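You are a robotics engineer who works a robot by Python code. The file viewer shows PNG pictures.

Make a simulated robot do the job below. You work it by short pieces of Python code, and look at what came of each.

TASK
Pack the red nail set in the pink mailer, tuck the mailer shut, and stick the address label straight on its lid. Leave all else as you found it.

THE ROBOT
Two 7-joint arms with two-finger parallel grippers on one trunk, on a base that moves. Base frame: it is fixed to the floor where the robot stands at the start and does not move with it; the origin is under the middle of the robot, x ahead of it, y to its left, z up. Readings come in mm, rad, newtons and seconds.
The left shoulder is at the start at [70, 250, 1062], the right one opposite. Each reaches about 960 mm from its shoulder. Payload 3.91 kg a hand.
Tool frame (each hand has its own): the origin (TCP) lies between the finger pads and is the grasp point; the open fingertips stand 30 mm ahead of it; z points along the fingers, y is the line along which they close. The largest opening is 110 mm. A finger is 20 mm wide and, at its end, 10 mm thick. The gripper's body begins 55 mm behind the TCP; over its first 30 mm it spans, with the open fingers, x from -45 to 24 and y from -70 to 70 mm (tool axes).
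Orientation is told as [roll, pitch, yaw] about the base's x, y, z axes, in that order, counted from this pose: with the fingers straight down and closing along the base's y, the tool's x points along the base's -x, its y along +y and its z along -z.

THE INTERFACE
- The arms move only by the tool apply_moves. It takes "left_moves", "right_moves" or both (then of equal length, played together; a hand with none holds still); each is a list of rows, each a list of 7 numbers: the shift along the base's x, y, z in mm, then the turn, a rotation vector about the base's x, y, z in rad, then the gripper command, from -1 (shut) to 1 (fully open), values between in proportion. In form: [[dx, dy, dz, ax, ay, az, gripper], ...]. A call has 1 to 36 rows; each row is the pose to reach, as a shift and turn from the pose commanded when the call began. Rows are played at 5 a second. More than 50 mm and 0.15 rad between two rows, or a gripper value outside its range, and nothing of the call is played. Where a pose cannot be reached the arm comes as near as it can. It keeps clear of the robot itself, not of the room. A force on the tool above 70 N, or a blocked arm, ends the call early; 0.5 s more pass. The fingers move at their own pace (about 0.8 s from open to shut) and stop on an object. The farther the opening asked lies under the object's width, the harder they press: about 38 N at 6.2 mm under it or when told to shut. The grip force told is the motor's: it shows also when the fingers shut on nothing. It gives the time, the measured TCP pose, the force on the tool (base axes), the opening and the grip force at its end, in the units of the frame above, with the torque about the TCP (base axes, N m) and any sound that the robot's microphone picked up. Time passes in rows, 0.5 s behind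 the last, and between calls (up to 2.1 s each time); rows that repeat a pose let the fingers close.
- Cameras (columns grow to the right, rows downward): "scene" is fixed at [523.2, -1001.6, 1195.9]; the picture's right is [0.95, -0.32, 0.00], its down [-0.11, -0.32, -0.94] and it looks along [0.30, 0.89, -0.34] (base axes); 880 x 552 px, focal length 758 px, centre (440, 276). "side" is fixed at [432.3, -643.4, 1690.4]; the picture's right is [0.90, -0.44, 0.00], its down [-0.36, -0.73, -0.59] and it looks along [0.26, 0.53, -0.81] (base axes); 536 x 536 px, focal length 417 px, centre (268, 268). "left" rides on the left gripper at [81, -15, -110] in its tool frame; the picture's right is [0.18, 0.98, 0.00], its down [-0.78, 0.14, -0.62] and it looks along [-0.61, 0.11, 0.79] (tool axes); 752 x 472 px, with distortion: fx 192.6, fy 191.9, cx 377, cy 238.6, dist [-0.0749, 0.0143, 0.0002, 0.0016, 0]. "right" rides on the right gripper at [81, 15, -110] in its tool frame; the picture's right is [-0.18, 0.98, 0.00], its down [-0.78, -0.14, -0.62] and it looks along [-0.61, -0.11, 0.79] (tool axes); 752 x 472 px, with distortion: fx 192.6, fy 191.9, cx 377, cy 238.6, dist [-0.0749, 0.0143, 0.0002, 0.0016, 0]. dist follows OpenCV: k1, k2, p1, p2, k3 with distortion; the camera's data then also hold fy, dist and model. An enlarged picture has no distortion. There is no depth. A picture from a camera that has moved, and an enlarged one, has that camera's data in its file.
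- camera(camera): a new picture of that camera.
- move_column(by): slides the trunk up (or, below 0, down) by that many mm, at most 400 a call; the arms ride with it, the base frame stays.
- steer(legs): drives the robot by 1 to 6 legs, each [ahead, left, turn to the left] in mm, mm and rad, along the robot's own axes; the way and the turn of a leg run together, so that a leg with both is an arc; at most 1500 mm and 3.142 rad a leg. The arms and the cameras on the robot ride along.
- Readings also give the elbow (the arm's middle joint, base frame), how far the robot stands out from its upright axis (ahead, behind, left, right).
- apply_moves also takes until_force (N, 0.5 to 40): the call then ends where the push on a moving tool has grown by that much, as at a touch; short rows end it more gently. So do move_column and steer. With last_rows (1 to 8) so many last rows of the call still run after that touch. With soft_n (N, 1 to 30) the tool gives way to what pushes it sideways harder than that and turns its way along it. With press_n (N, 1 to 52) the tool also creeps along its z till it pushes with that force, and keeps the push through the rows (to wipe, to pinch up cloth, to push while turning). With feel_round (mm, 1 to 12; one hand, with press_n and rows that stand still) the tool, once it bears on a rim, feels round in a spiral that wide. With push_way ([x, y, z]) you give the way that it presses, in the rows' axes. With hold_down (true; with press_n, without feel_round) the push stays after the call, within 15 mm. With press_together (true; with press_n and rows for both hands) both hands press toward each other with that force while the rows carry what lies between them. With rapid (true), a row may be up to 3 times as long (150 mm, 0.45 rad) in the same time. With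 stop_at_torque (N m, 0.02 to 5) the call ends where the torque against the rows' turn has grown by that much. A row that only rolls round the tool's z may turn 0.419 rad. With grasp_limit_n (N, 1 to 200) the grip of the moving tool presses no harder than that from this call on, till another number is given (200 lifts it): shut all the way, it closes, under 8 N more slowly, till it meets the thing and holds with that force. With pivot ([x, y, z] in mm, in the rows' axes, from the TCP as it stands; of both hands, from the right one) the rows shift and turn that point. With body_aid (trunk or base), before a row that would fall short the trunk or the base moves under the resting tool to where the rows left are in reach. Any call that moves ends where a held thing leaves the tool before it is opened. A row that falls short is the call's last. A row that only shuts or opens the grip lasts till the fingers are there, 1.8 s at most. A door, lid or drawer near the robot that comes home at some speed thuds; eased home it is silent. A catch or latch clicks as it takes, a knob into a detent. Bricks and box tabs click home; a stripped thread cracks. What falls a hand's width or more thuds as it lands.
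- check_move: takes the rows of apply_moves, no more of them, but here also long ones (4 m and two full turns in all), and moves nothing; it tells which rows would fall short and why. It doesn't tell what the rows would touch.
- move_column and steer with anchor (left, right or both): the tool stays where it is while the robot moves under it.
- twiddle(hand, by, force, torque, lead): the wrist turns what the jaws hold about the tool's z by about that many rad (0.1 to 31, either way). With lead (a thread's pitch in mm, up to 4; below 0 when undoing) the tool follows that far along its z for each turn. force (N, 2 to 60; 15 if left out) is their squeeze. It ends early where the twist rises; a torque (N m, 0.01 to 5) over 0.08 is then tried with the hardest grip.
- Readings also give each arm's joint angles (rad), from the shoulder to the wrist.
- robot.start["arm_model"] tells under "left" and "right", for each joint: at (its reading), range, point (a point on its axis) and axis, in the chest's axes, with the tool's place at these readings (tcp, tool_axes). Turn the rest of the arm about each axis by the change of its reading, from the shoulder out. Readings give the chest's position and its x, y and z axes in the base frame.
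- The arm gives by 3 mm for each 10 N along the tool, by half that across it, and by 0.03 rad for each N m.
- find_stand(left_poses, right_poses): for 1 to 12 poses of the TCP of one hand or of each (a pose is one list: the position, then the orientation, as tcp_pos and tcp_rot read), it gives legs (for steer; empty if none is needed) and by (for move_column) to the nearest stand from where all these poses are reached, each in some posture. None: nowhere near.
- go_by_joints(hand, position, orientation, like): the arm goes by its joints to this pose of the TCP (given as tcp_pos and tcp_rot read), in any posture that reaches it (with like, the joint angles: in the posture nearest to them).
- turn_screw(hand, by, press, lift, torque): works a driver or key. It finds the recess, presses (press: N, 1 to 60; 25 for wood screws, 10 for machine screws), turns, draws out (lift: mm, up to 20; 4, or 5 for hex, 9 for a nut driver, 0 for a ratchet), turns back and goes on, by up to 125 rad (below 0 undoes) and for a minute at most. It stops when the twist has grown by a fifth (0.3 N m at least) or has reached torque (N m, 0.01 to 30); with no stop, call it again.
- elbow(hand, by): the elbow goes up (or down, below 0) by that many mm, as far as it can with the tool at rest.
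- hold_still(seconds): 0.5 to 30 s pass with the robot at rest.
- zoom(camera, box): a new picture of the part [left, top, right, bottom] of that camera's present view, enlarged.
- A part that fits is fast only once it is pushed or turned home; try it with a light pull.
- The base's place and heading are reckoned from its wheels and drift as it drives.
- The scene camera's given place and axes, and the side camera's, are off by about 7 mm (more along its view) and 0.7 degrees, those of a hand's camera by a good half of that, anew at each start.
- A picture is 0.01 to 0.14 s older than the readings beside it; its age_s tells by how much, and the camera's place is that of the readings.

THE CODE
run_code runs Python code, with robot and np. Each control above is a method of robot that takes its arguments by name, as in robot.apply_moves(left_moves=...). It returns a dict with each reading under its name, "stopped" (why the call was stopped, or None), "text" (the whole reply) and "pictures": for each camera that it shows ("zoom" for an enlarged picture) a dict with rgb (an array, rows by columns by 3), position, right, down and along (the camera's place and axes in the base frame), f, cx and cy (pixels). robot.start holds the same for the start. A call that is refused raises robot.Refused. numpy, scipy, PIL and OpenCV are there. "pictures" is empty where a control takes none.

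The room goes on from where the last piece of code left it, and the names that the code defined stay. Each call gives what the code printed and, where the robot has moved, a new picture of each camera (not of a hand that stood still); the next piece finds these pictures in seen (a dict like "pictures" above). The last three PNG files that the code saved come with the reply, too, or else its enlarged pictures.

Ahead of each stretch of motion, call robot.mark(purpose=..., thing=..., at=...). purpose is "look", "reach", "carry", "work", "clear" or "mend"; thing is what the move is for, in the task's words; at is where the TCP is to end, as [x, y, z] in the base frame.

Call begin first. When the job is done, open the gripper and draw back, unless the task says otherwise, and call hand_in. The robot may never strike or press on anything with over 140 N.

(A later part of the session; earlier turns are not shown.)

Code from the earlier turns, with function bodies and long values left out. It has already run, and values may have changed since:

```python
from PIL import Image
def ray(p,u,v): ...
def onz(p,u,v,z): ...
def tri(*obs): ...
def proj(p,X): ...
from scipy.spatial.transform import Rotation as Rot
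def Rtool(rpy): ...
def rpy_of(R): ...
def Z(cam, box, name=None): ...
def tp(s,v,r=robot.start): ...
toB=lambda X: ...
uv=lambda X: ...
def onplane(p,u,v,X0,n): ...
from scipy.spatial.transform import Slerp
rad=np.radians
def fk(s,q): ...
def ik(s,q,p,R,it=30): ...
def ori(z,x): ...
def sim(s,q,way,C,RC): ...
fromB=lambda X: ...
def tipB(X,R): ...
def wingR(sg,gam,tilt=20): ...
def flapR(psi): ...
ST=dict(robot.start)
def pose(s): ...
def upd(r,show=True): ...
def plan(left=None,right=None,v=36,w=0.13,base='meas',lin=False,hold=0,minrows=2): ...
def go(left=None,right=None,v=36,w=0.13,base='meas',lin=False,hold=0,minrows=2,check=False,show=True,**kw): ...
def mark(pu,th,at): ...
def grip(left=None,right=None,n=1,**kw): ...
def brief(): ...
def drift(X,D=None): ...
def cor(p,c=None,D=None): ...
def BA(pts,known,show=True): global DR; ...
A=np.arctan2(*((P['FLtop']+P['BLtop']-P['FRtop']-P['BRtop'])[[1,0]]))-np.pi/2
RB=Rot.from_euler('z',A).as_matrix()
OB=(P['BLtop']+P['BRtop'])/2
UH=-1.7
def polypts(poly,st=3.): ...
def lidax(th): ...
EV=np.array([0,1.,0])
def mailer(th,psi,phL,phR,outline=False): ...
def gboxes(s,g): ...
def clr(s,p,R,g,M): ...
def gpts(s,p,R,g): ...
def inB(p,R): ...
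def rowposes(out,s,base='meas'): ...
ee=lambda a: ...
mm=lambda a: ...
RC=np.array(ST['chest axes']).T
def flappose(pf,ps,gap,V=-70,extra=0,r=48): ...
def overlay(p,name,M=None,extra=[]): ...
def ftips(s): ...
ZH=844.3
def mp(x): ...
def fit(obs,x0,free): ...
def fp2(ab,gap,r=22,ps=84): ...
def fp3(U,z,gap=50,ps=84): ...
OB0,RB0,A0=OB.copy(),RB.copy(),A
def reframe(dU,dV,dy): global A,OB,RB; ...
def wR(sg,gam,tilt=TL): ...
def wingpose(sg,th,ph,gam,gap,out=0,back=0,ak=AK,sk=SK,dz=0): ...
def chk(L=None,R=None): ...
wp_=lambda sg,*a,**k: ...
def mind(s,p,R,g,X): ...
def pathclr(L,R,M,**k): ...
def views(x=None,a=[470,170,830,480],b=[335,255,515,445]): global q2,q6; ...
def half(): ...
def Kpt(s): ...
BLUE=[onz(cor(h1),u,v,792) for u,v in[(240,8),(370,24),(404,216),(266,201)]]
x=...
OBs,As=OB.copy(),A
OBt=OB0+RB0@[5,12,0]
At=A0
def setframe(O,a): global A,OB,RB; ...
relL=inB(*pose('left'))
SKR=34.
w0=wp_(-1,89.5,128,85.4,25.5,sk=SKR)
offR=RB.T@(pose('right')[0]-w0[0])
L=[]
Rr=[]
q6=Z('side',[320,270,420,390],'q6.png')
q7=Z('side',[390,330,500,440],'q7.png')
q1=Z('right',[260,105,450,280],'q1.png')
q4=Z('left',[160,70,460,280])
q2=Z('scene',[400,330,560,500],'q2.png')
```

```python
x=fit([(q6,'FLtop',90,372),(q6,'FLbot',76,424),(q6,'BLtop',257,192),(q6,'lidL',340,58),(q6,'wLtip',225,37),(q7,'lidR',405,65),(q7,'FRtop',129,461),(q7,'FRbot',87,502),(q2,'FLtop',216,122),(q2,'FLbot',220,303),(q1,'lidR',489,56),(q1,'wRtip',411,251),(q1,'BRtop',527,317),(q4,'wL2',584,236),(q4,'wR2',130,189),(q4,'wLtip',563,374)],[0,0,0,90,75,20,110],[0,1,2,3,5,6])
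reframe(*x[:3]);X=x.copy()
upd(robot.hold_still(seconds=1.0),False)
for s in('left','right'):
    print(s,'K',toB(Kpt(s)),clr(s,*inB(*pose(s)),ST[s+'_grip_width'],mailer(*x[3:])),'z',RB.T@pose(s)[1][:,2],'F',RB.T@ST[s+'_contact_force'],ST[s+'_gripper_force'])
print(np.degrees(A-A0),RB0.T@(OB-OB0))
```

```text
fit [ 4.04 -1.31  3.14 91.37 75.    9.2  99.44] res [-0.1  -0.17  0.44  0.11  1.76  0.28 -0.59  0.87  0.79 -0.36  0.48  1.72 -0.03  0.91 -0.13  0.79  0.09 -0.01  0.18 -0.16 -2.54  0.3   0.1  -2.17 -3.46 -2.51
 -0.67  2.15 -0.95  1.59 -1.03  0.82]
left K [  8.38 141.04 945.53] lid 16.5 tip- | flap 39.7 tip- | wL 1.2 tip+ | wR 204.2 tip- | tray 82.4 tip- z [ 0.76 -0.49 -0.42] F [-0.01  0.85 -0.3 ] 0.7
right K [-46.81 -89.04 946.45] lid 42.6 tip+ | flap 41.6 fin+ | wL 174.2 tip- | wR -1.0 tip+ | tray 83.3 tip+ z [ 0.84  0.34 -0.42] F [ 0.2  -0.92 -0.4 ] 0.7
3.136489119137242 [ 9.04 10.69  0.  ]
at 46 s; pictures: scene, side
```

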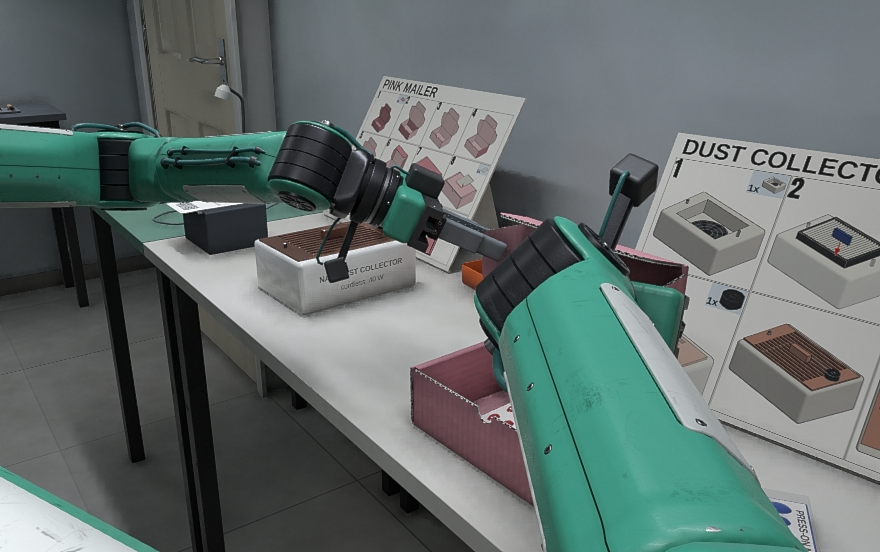

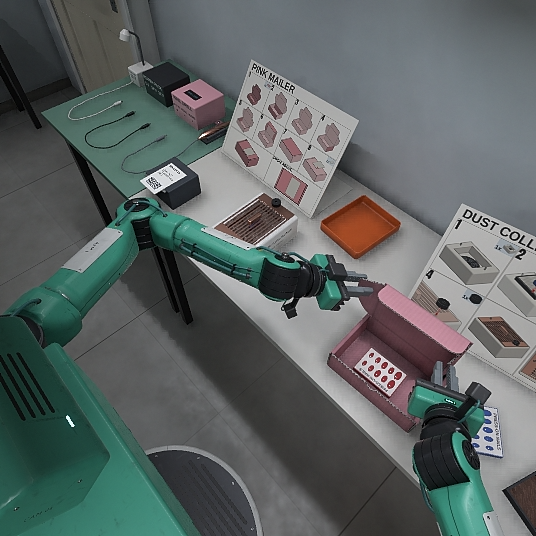

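```python
TH=91.4
def rhold(th,aU,VU,gap,s1,tau=30):
    a,w=lidax(th);t=rad(tau);z=np.cos(t)*EV-np.sin(t)*a;c=np.sin(t)*EV+np.cos(t)*a
    E=np.array([UH,0,ZH])+aU*a+(s1+10)*w+VU*EV
    return (*tipB(E-gap/2*c,ori(z,-w)),gap)
pr0,Rr0=pose('right')
def Kmove(U,V,gap=13): return (pr0+RB@(np.array([U,V,0])-[-46.8,-89.0,0]),Rr0,gap)
appr=rhold(TH,154,-102,57,20);sr=Slerp([0,1],Rot.from_matrix([Rr0,appr[1]]))
rel=[Kmove(-47,-106),Kmove(-43,-121,16)]
trn=[(fromB([-84,-140,955]),sr(.1).as_matrix(),24),(fromB([-72,-160,975]),sr(.55).as_matrix(),42),(fromB([-42,-155,988]),sr(.92).as_matrix(),56),appr]
ins=[rhold(TH,152,-80,56,23),rhold(TH,142,-80,45,24.5),rhold(TH,131.5,-79.5,34,24.5)]
print([toB(w[0]).round() for w in rel+trn+ins])
for ph in(60,72): pathclr(None,rel+trn,mailer(TH,75,9,ph),v=18)
for w,ps,ph in zip(ins,(75,83,102),(78,87,96)): print(clr('right',*inB(w[0],w[1]),w[2],mailer(TH,ps,9,ph)))
SKL=35;AK=101.5
schedL=[(TH,9.2,57.2,25.3),(TH,22,64,18),(TH,38,68,13),(TH,55,68,16),(TH,70,66,22),(TH,86,46,24),(TH,100,25,24)]
WL=[wp_(1,*s,sk=SKL) for s in schedL];print('offL',RB.T@(pose('left')[0]-WL[0][0]))
ths=[80,68,56,44,33]
LL_=[wp_(1,t,100,25,24,sk=SKL) for t in ths];LR_=[rhold(t,aU,-79.5,34,24.5) for t,aU in zip(ths,(134,135.5,136,136,136))]
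for t,l,r in zip(ths,LL_,LR_):
    M=mailer(t,91,100,96);p,R=inB(l[0],l[1]);Y=(M['wL']-p)@R;lo,hi=gboxes('left',24)['tip-'];q=np.maximum(np.array(lo)-Y,Y-np.array(hi))
    print(t,clr('left',p,R,24,M),'inner %.1f'%np.linalg.norm(np.maximum(q,0),axis=1).min());print('    ',clr('right',*inB(r[0],r[1]),34,M))
chk([WL[0]]*9+WL[1:]+LL_,rel+trn+ins+[ins[-1]]*6+LR_)
C=np.array(ST['chest position'])
sim('right',ST['right_joint angles'],[(str(i),w[0],w[1]) for i,w in enumerate(trn+ins[-1:]+LR_[1::2]+LR_[-1:])],C,RC)
```

```text
[array([ -77., -111.,  950.]), array([ -73., -126.,  950.]), array([ -84., -140.,  955.]), array([ -72., -160.,  975.]), array([ -42., -155.,  988.]), array([ -28., -142.,  989.]), array([ -31., -120.,  988.]), array([ -33., -117.,  983.]), array([ -33., -114.,  977.])]
right [15.  2.  4. 17. 18. 17. 18. 19. 22. 25. 26. 23. 22. 13.  8.]
right_lowz [147. 147. 147. 148. 148. 149. 150. 150. 151. 153. 154. 156. 158. 159. 159.]
right [ 6. -2.  4. 12. 14. 16. 18. 20. 22. 24. 26. 23. 22. 18. 14.]
right_lowz [147. 147. 147. 148. 148. 149. 150. 150. 151. 153. 154. 156. 158. 159. 159.]
lid 25.1 tip+ | flap 5.4 tip- | wL 177.4 tip- | wR 1.2 tip+ | tray 94.3 tip+
lid 24.9 tip+ | flap 1.6 tip- | wL 176.1 tip- | wR 2.2 tip+ | tray 93.8 tip+
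lid 24.5 tip+ | flap 2.1 tip- | wL 174.6 tip- | wR 1.8 tip+ | tray 92.8 tip+
offL [-0.18  0.57 -0.44]
80 lid 25.2 tip+ | flap 24.5 tip- | wL 1.1 tip+ | wR 170.8 tip- | tray 75.1 tip+ inner 6.0
     lid 24.5 tip- | flap 0.0 tip- | wL 166.7 tip- | wR 1.5 tip+ | tray 85.5 tip+
68 lid 25.7 tip+ | flap 18.8 tip- | wL 0.9 tip+ | wR 170.7 tip- | tray 62.3 tip+ inner 4.8
     lid 24.5 tip+ | flap 1.3 tip- | wL 167.0 tip- | wR 1.3 tip+ | tray 72.4 tip+
56 lid 26.5 tip+ | flap 12.4 tip- | wL 0.7 tip+ | wR 170.7 tip- | tray 45.9 tip+ inner 4.8
     lid 24.5 tip+ | flap 1.8 tip- | wL 167.1 tip- | wR 1.2 tip+ | tray 55.1 tip+
44 lid 27.6 tip+ | flap 5.6 tip- | wL 0.8 tip+ | wR 170.9 tip- | tray 26.7 tip+ inner 5.5
     lid 24.5 tip+ | flap 1.8 tip- | wL 167.1 tip- | wR 1.2 tip+ | tray 34.8 tip+
33 lid 28.4 tip+ | flap 0.6 tip- | wL 1.0 tip+ | wR 171.2 tip- | tray 7.3 tip+ inner 6.9
     lid 24.5 tip+ | flap 1.8 tip- | wL 167.1 tip- | wR 1.2 tip+ | tray 14.8 tip+
every row is in reach
right 0 [ 1.38  1.25 -1.39  2.08 -2.09  0.61  0.66] 0.0 elbow [  179. -1132.  1039.]
right 1 [ 1.45  1.16 -1.32  1.73 -1.12  0.97  0.22] 0.0 elbow [  213. -1120.  1046.]
right 2 [ 1.45  0.96 -1.3   1.34 -0.75  1.35  0.25] 0.0 elbow [  284. -1081.  1039.]
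right 3 [ 1.45  0.89 -1.31  1.24 -0.69  1.42  0.28] 0.0 elbow [  307. -1063.  1037.]
right 4 [ 1.44  0.88 -1.33  1.31 -0.69  1.34  0.3 ] 0.0 elbow [  308. -1062.  1032.]
right 5 [ 1.3   1.09 -1.25  1.65 -0.76  1.02  0.01] 0.0 elbow [  235. -1107.  1015.]
right 6 [ 1.05  1.23 -1.16  1.86 -0.71  0.7  -0.47] 0.0 elbow [  172. -1128.   994.]
right 7 [ 0.88  1.25 -1.07  1.9  -0.61  0.59 -0.8 ] 0.0 elbow [  153. -1130.   979.]
at 46 s; pictures: scene, side
```

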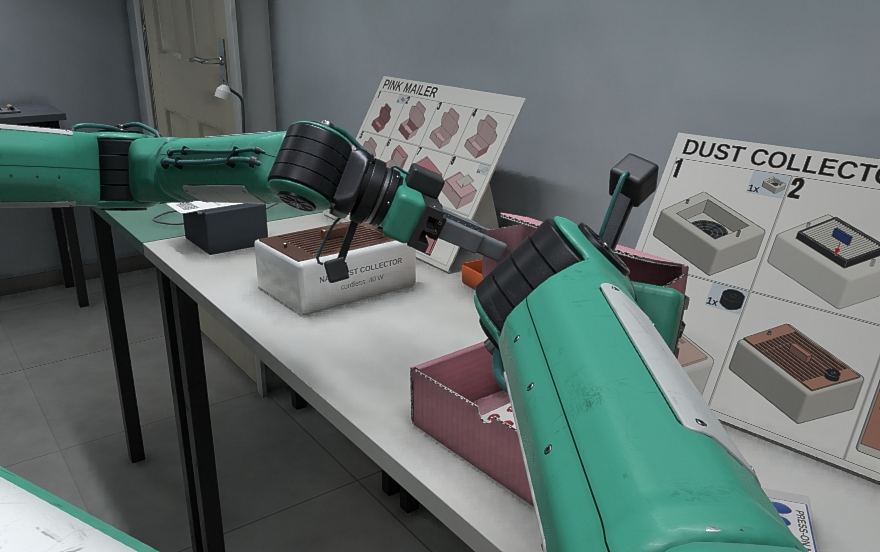

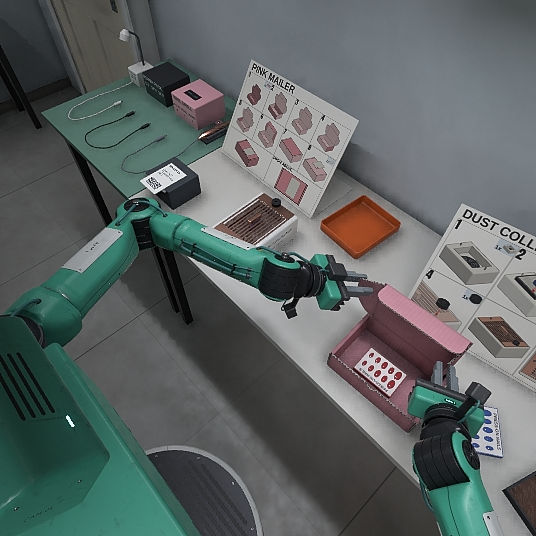

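```python
rel=[Kmove(-47.5,-103),Kmove(-54,-117,15)]
trn[0]=(fromB([-88,-140,955]),trn[0][1],24)
assert pathclr(None,rel+trn,mailer(TH,75,9,62),v=18)>3
pathclr(None,rel+trn,mailer(TH,75,9,78),v=18)
mark('mend','pink mailer lid',ins[-1][0])
go(right=rel+trn,v=18,show=False);brief()
views((TH,75,7,68))
q1=Z('right',[230,90,550,300]);overlay(q1,'q1.png',mailer(TH,75,7,68,True))
```

```text
right [13.  2. 13. 20. 20. 19. 19. 20. 23. 26. 23. 22. 15. 10.]
right_lowz [147. 147. 147. 148. 148. 149. 150. 151. 152. 154. 156. 157. 159. 159.]
Traceback (most recent call last):
  File "code59", line 4, in <module>
    assert pathclr(None,rel+trn,mailer(TH,75,9,62),v=18)>3
           ^^^^^^^^^^^^^^^^^^^^^^^^^^^^^^^^^^^^^^^^^^^^^^^
AssertionError
at 46 s; pictures: none, as the robot has not moved
```

```python
mark('mend','pink mailer lid',ins[-1][0])
go(right=rel+trn,v=18,show=False);brief()
views((TH,75,7,68))
q1=Z('right',[230,90,550,300]);overlay(q1,'q1.png',mailer(TH,75,7,68,True))
```

```text
rows 14
right err [ 0.09 -1.4  -0.31] [0.16 0.03 0.07] stopped None
left tcp [808.5, -271.0, 948.9] rot [0.014, -1.133, -0.241] F [-0.5, 0.3, -0.2] M [0.02, -0.01, 0.0] w 25.2 gf 0.4 
   q [1.306, 0.546, -1.339, 1.934, 0.471, -1.009, 1.033] elbow [440.7, 75.3, 975.4]
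right tcp [903.4, -544.6, 989.0] rot [-1.05, -0.024, -2.792] F [-0.7, 0.0, -0.2] M [0.03, -0.02, 0.02] w 56.0 gf 0.1 
   q [1.464, 0.899, -1.325, 1.253, -0.677, 1.41, 0.274] elbow [648.2, -898.5, 1041.8]
at 49 s; pictures: scene, right, side, q2.png, q6.png, q1.png
```

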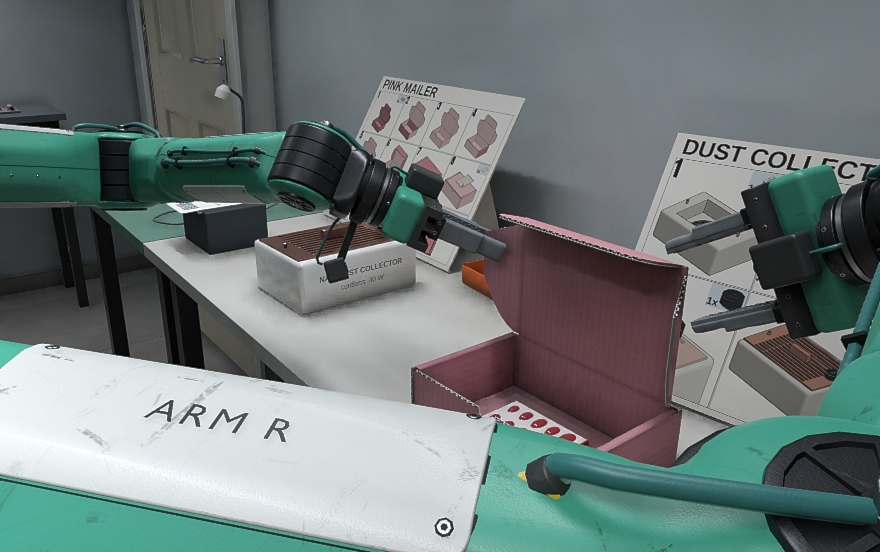

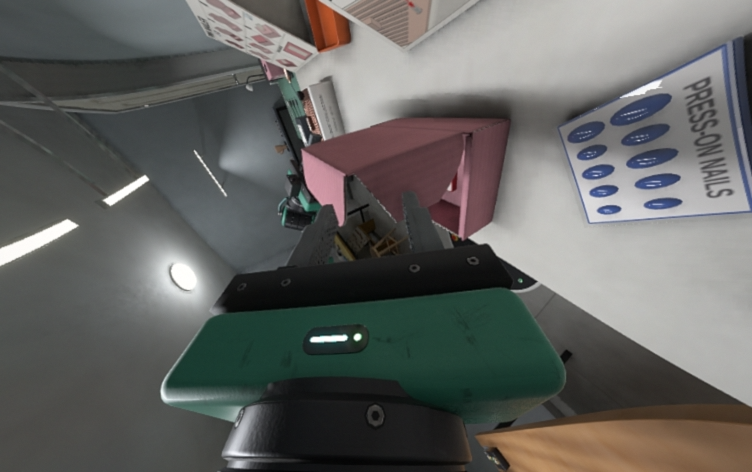

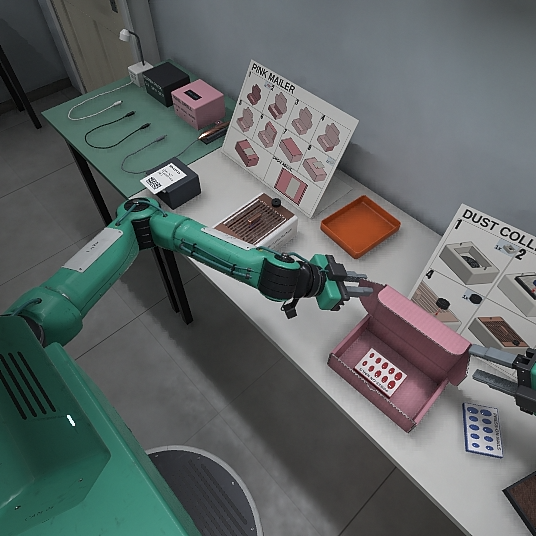

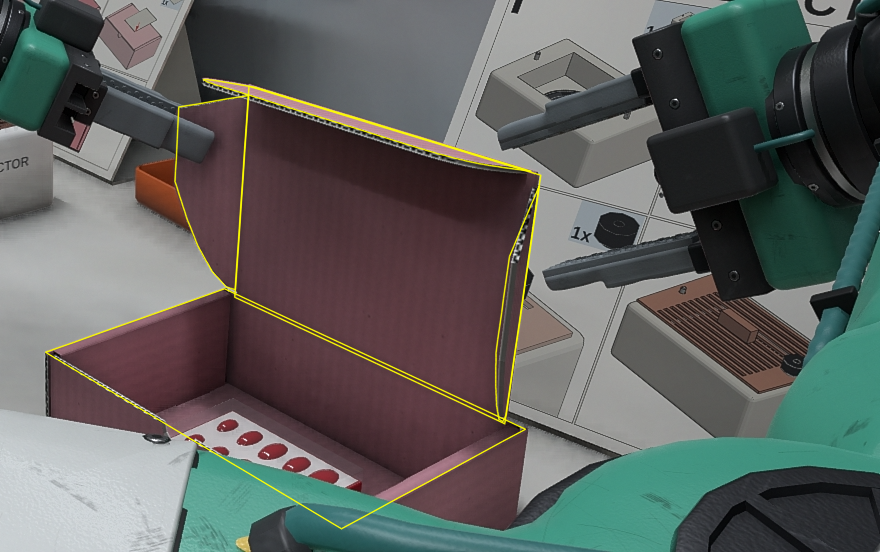

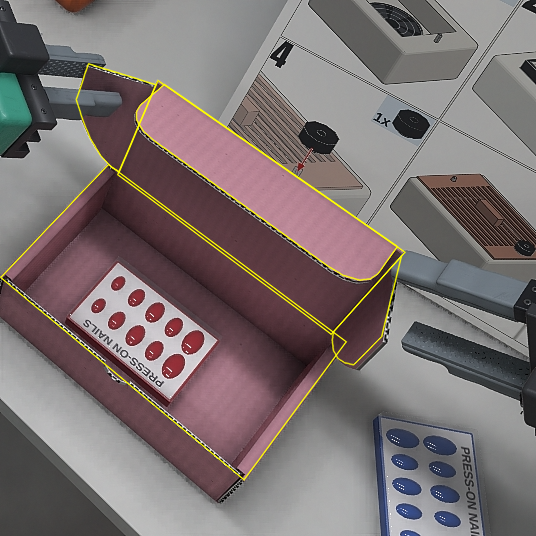

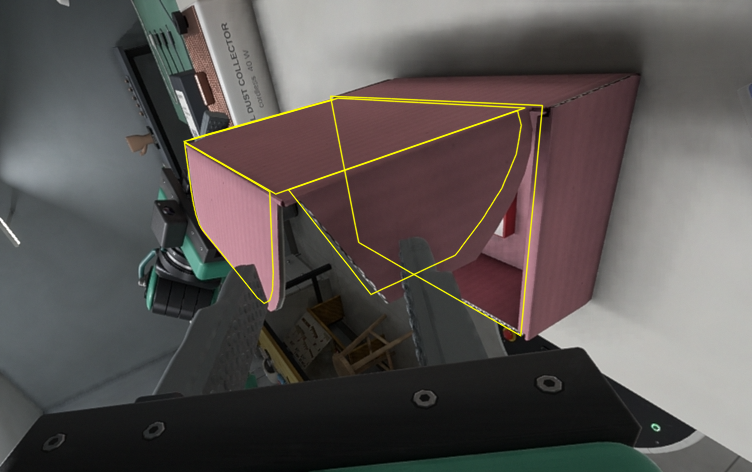

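```python
q2=Z('scene',[620,215,790,350]);overlay(q2,'q2.png',mailer(TH,75,7,63,True),ftips('right'))
q6=Z('side',[435,325,515,405]);overlay(q6,'q6.png',mailer(TH,75,7,63,True),ftips('right'))
overlay(q1,'q1.png',None,ftips('right'))
```

```text
at 49 s; pictures: q2.png, q6.png, q1.png
```

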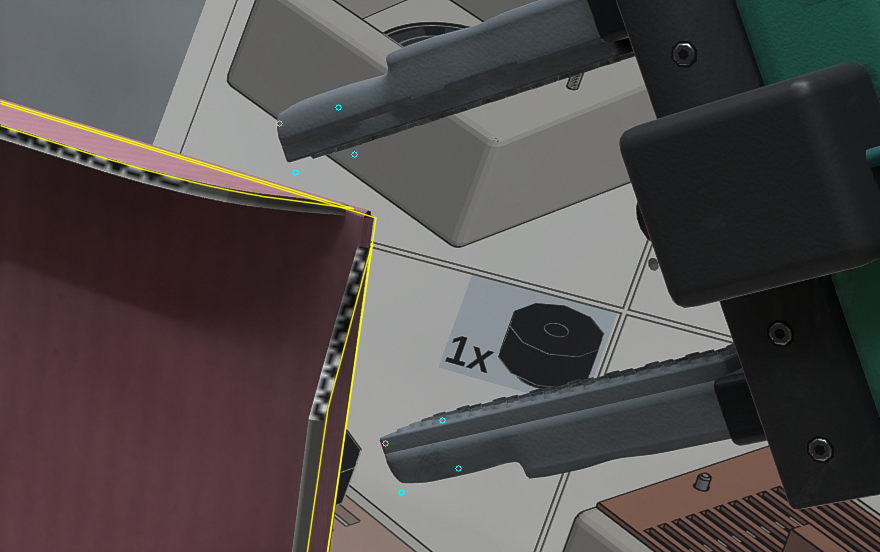

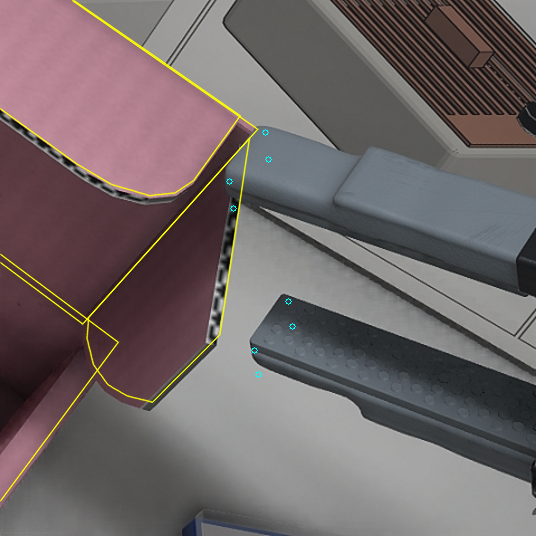

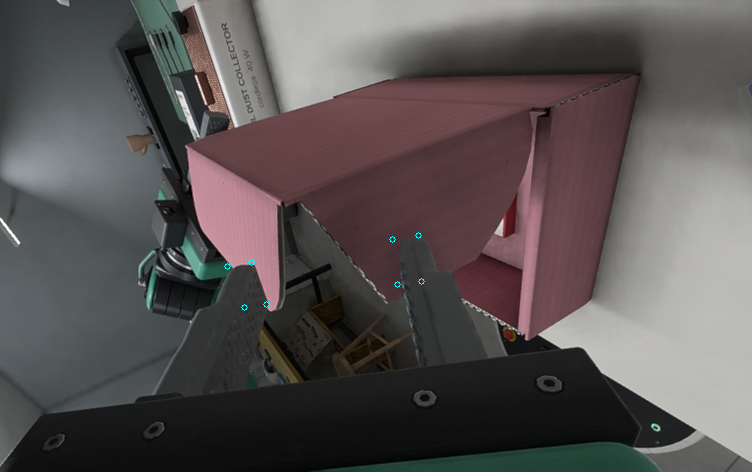

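```python
ins=[rhold(TH,150,-80,56,23),rhold(TH,140,-80,45,24.5),rhold(TH,129.5,-79.5,34,24.5)]
mark('work','pink mailer side flaps',ins[-1][0])
go(right=ins,v=7,hold=1,show=False);brief()
views((TH,100,9,96))
q1=Z('right',[230,90,550,300],'q1.png')
```

```text
rows 8
right err [ 0.89 -1.    2.42] [ 0.18 -0.2  -0.1 ] stopped None
left tcp [808.1, -270.8, 949.1] rot [0.015, -1.133, -0.241] F [-0.3, 2.1, 0.1] M [0.01, 0.04, 0.05] w 25.2 gf 0.8 
   q [1.306, 0.546, -1.339, 1.934, 0.471, -1.009, 1.035] elbow [439.2, 76.6, 976.5]
right tcp [890.0, -519.3, 977.3] rot [-1.049, -0.02, -2.795] F [0.7, -4.3, 4.7] M [0.08, 0.01, -0.05] w 33.9 gf 1.2 
   q [1.44, 0.892, -1.326, 1.318, -0.691, 1.34, 0.297] elbow [649.1, -895.2, 1035.1]
at 51 s; pictures: scene, right, side, q2.png, q6.png, q1.png
```

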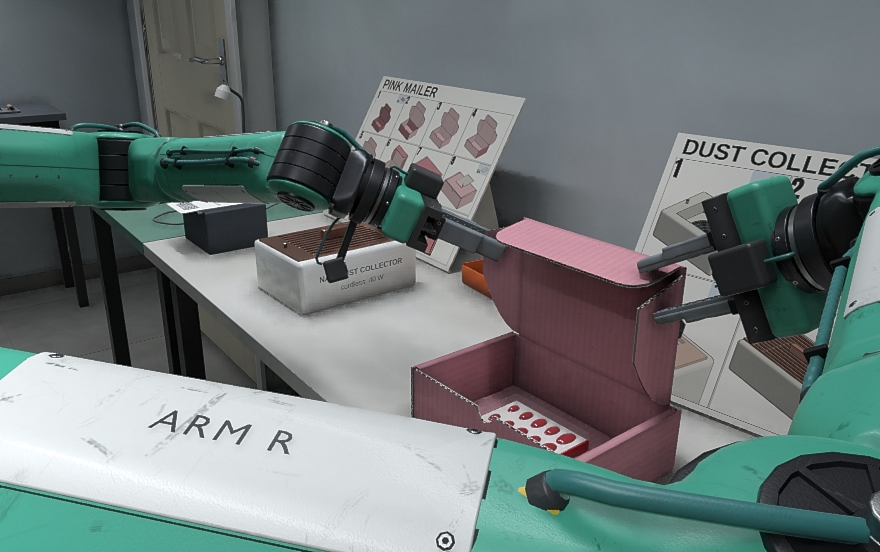

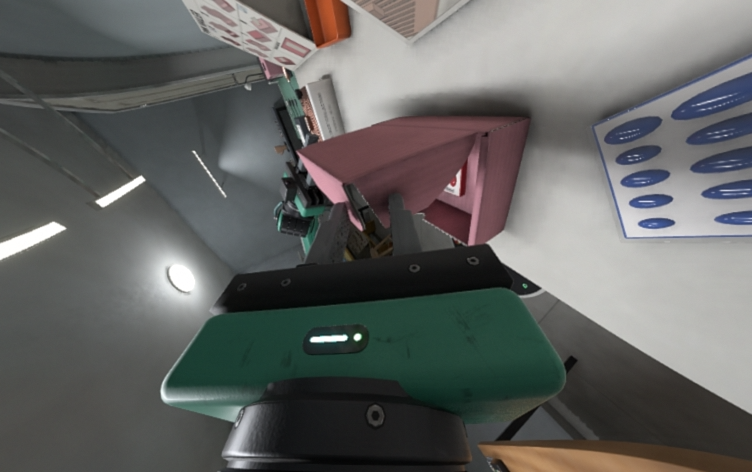

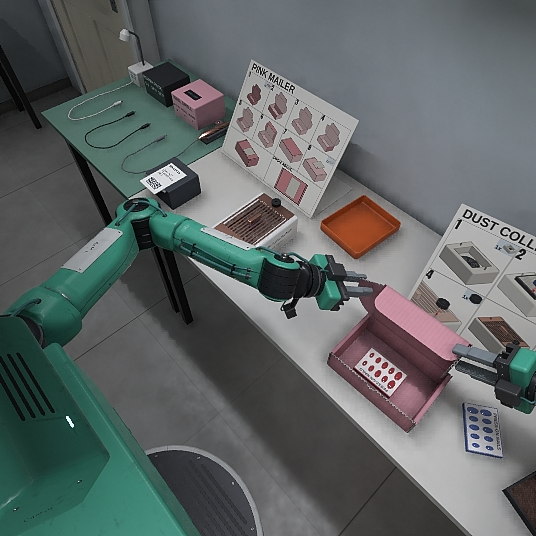

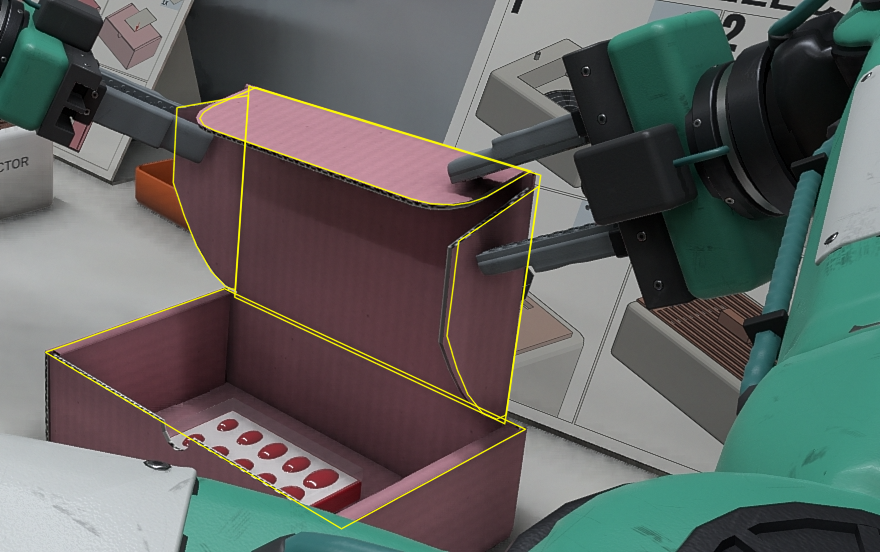

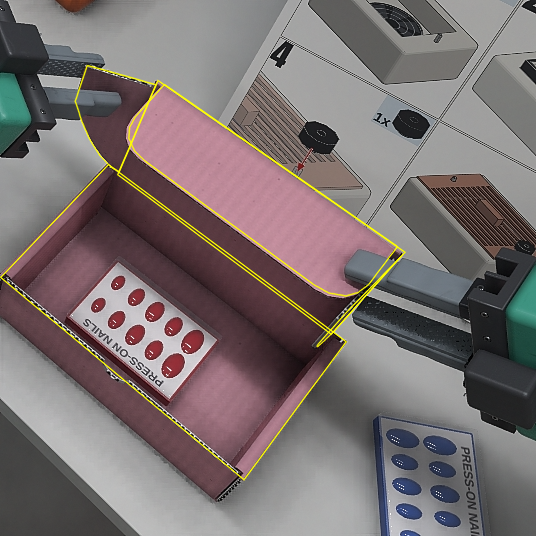

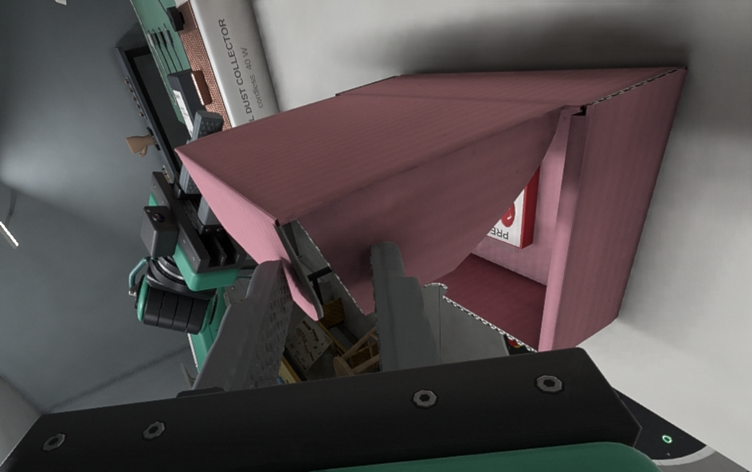

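```python
mark('work','pink mailer side flaps',WL[-1][0])
r=go(left=WL[1:4],v=7,w=0.08,show=False);brief()
views((TH,101,55,100))
```

```text
rows 8
left err [ 2.75  0.98 -0.6 ] [-0.19  0.03 -0.15] stopped None
left tcp [788.1, -299.0, 950.3] rot [-0.008, -1.134, -0.031] F [-1.1, 2.2, -0.7] M [0.03, 0.05, 0.02] w 16.7 gf 1.8 
   q [1.283, 0.433, -1.344, 1.991, 0.319, -1.312, 1.22] elbow [469.8, 44.4, 964.4]
right tcp [889.5, -518.2, 975.6] rot [-1.049, -0.023, -2.792] F [0.3, -1.8, 4.2] M [0.12, -0.04, -0.03] w 34.1 gf 1.2 
   q [1.436, 0.89, -1.326, 1.318, -0.691, 1.337, 0.295] elbow [649.8, -894.5, 1035.0]
at 53 s; pictures: scene, left, side, q2.png, q6.png
```

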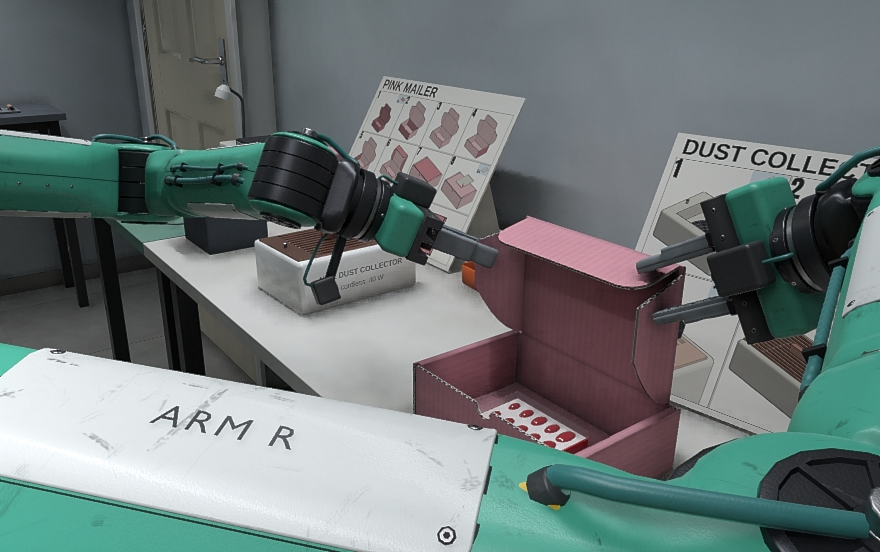

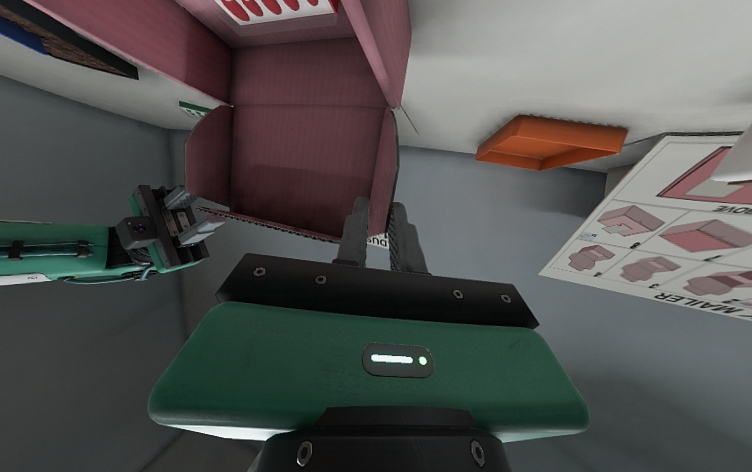

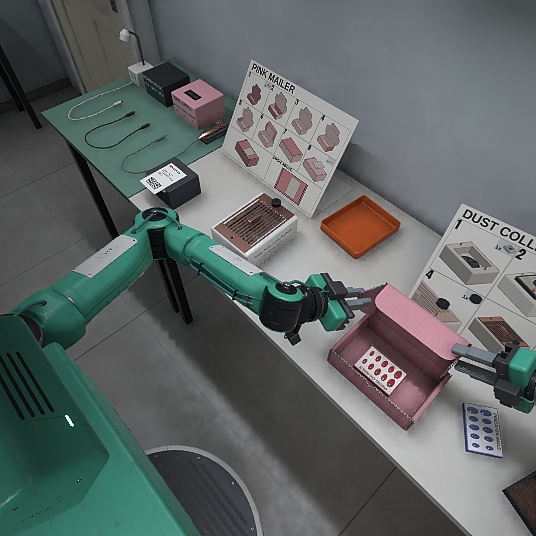

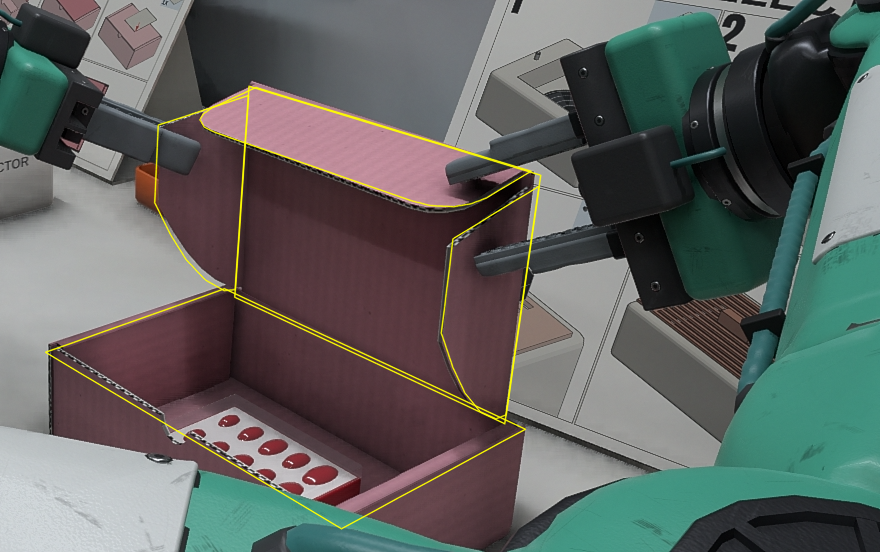

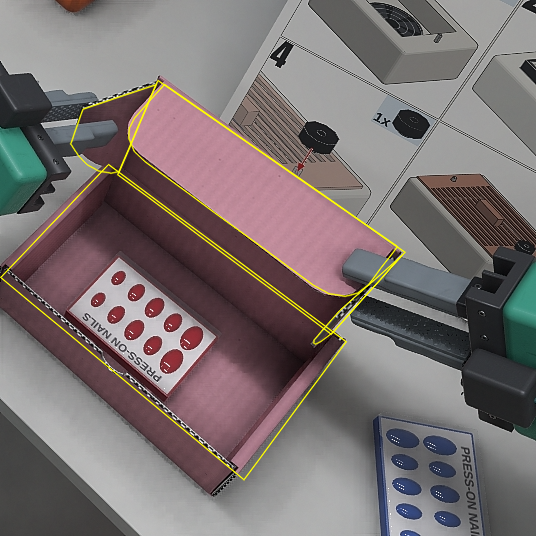

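```python
x=fit([(q2,'FLtop',50,343),(q2,'lidL',252,82),(q2,'lidR',534,174),(q2,'BRtop',522,426),(q2,'wLtip',159,123),(q2,'wRtip',449,246),(q6,'lidL',161,77),(q6,'lidR',397,250),(q6,'FRtop',236,476),(q6,'FRbot',215,497),(q6,'wLtip',84,106)],[0,0,0,91,103,55,100],[0,1,2,3,5,6])
reframe(*x[:3]);TH=x[3]
K=toB(Kpt('left'));z=RB.T@pose('left')[1][:,2];gam=np.degrees(np.arctan2(z[0],-z[1]));print('K',K,gam)
bv=np.array([-np.sin(rad(gam)),np.cos(rad(gam)),0]);ov=(mailer(*x[3:],True)['wL'][6]-K)@bv;print('overlap',ov)
SKL=52.5-ov
print('off',RB.T@(pose('left')[0]-wp_(1,TH,x[5],gam,16.5,sk=SKL)[0]))
assert 28<SKL<41
WL=[wp_(1,*s,sk=SKL) for s in [(TH,70,66,22),(TH,86,46,24),(TH,101,22,24)]]
r=go(left=WL,v=7,w=0.11,hold=1,show=False);brief()
views((TH,103,100,100))
```

```text
fit [  3.64   1.59  -1.77  89.97 103.    56.97  95.46] res [-0.72  0.84 -0.73  1.38 -0.    0.47  0.48  0.35  1.14  0.98  0.7  -1.55 -1.93 -0.66  2.09  1.86  0.57 -1.88 -1.56  0.11 -0.18 -0.45]
K [-29.46 120.56 946.16] 69.52551279218784
overlap 17.39599825931758
off [-0.85 -1.36  0.42]
rows 11
left err [-1.49  0.57  0.62] [-0.22 -0.06 -0.08] stopped None
left tcp [790.4, -304.6, 950.5] rot [-0.004, -1.138, -0.867] F [-0.5, 1.2, -0.7] M [0.03, 0.01, 0.06] w 24.1 gf 0.4 
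   q [1.559, 0.627, -1.635, 1.805, 1.496, -0.365, 0.051] elbow [427.2, 105.1, 1062.3]
right tcp [890.2, -516.5, 975.9] rot [-1.049, -0.023, -2.792] F [0.2, -1.5, 2.4] M [0.07, 0.03, -0.03] w 34.1 gf 0.9 
   q [1.454, 0.892, -1.354, 1.318, -0.675, 1.332, 0.29] elbow [651.3, -895.2, 1037.3]
at 56 s; pictures: scene, left, side, q2.png, q6.png
```

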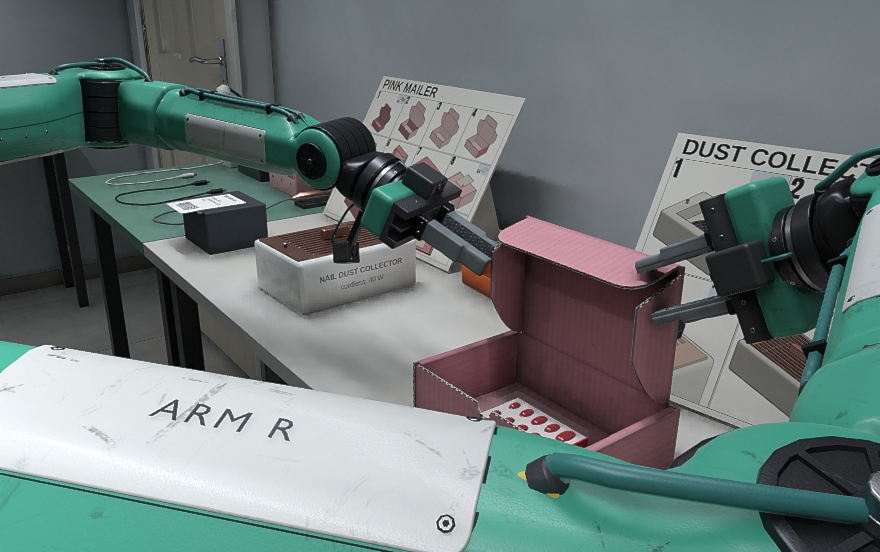

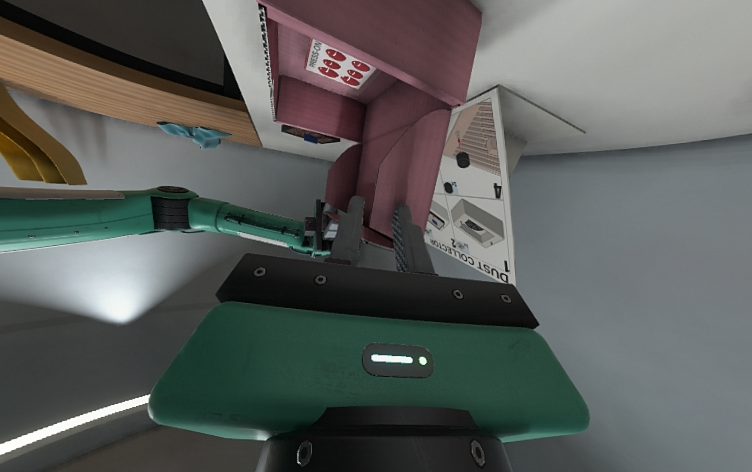

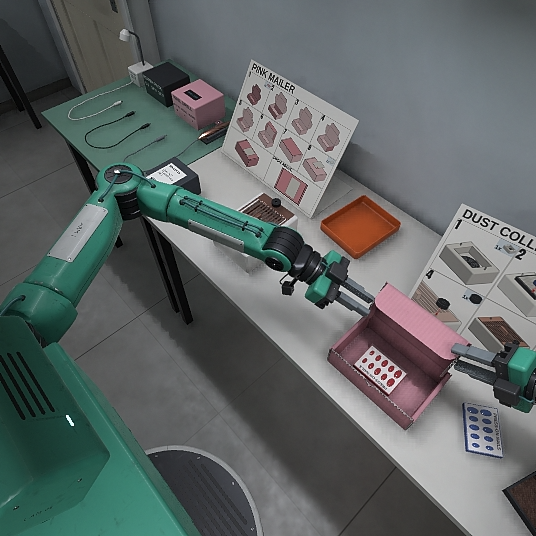

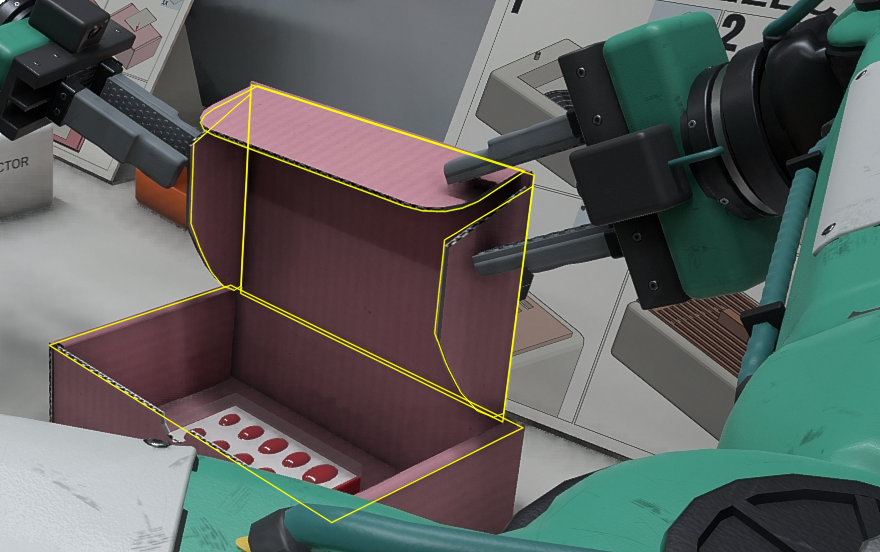

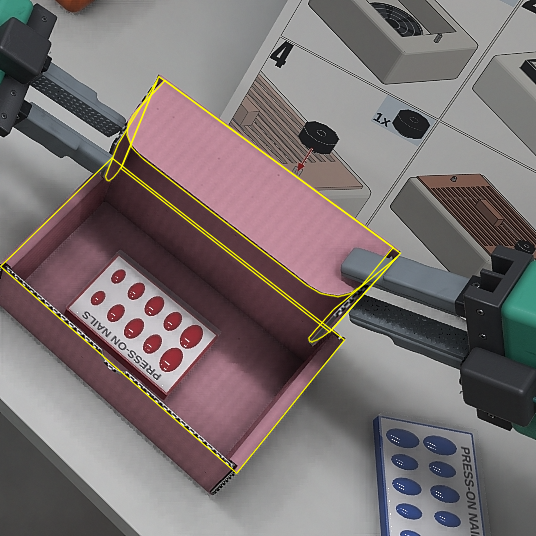

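```python
TH0=90.0;relR=inB(*pose('right'));relL=inB(*pose('left'));KL=toB(Kpt('left'));print(KL,relR[0])
Hh=np.array([UH,0,ZH])
def Ry(th): return Rot.from_euler('y',rad(th-TH0)).as_matrix()
assert np.allclose(Ry(50)@lidax(90)[0],lidax(50)[0])
def lowR(th,dr,dv=0): return (fromB(Hh+Ry(th)@(relR[0]-Hh)+dr*lidax(th)[0]+dv*EV),RB@Ry(th)@relR[1],34)
def lowL(th,dg,dv=0):
    K=Hh+Ry(th)@(KL-Hh)+dv*EV;Q=Rot.from_euler('z',rad(dg)).as_matrix()
    return (fromB(K+Q@(relL[0]-KL)),RB@Q@relL[1],24)
S=[(82,0,0),(73,0,-1),(64,1,-2),(55,2,-4),(45,3.5,-7),(34,5,-10)]
LL_=[lowL(t,dg) for t,dr,dg in S];LR_=[lowR(t,dr) for t,dr,dg in S]
for (t,dr,dg),l,r in zip(S,LL_,LR_):
    M=mailer(t,103-2.2*dr,99,99);print(t,clr('left',*inB(l[0],l[1]),24,M));print('    ',clr('right',*inB(r[0],r[1]),34,M))
sim('left',ST['left_joint angles'],[(str(i),w[0],w[1]) for i,w in enumerate(LL_)],C,RC)
mark('work','pink mailer lid',LR_[-1][0])
r=go(LL_[:4],LR_[:4],v=10,w=0.07,hold=1,show=False);brief()
views((55,98,99,99),a=[400,220,760,530],b=[310,265,500,455])
```

```text
[-37.72  93.76 946.49] [ -31.47 -115.28  975.9 ]
82 lid 26.4 tip+ | flap 17.4 tip- | wL 0.8 tip+ | wR 170.3 tip- | tray 77.3 tip+
     lid 20.6 tip- | flap 1.0 tip- | wL 168.9 tip- | wR 3.0 tip+ | tray 85.7 tip+
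73 lid 26.6 tip+ | flap 14.1 tip- | wL 0.9 tip+ | wR 170.7 tip- | tray 68.3 tip+
     lid 20.6 tip- | flap 1.0 tip- | wL 168.9 tip- | wR 3.0 tip+ | tray 76.2 tip+
64 lid 27.1 tip+ | flap 12.0 tip- | wL 1.0 tip+ | wR 171.2 tip- | tray 57.2 tip+
     lid 20.6 tip- | flap 1.1 tip- | wL 169.1 tip- | wR 2.9 tip+ | tray 65.8 tip+
55 lid 27.6 tip+ | flap 9.6 tip- | wL 0.7 tip+ | wR 172.4 tip- | tray 44.2 tip+
     lid 20.7 tip- | flap 1.3 tip- | wL 169.3 tip- | wR 2.8 tip+ | tray 53.5 tip+
45 lid 27.9 tip+ | flap 7.1 tip- | wL 0.9 tip+ | wR 174.3 tip- | tray 27.9 tip+
     lid 20.8 tip- | flap 1.6 tip- | wL 169.6 tip- | wR 3.1 tip+ | tray 38.4 tip+
34 lid 28.0 tip+ | flap 3.8 tip- | wL 0.8 tip+ | wR 176.3 tip- | tray 8.4 tip+
     lid 21.0 tip- | flap 1.9 tip- | wL 169.9 tip- | wR 2.8 tip+ | tray 20.0 tip+
left 0 [ 1.52  0.64 -1.62  1.84  1.42 -0.37  0.11] 0.0 elbow [ 435.  -35. 1048.]
left 1 [ 1.49  0.65 -1.6   1.87  1.38 -0.38  0.12] 0.0 elbow [ 431.  -30. 1037.]
left 2 [ 1.45  0.67 -1.58  1.9   1.35 -0.38  0.12] 0.0 elbow [ 427.  -27. 1025.]
left 3 [ 1.42  0.67 -1.58  1.91  1.4  -0.37  0.03] 0.0 elbow [ 424.  -24. 1016.]
left 4 [ 1.38  0.68 -1.57  1.9   1.52 -0.37 -0.14] 0.0 elbow [ 421.  -22. 1003.]
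left 5 [ 1.31  0.68 -1.53  1.88  1.65 -0.39 -0.34] 0.0 elbow [416. -22. 981.]
rows 11
left err [ 0.36 -0.39  1.94] [ 0.26  0.22 -0.01] stopped None
right err [ 1.18 -0.46 -0.86] [-0.04 -0.17 -0.54] stopped None
left tcp [742.4, -319.3, 913.3] rot [-0.005, -1.132, -0.936] F [-1.6, 2.3, 0.0] M [0.01, 0.0, 0.0] w 24.1 gf 0.2 
   q [1.497, 0.67, -1.665, 1.92, 1.381, -0.326, 0.094] elbow [414.5, 112.1, 1040.9]
right tcp [823.7, -539.2, 935.8] rot [-1.025, 0.59, -2.794] F [-0.3, -1.8, 3.0] M [0.07, -0.02, -0.02] w 34.2 gf 1.1 
   q [1.216, 1.173, -1.237, 1.784, -0.784, 0.843, -0.171] elbow [572.2, -983.6, 1011.4]
at 58 s; pictures: scene, right, left, side, q2.png, q6.png
```

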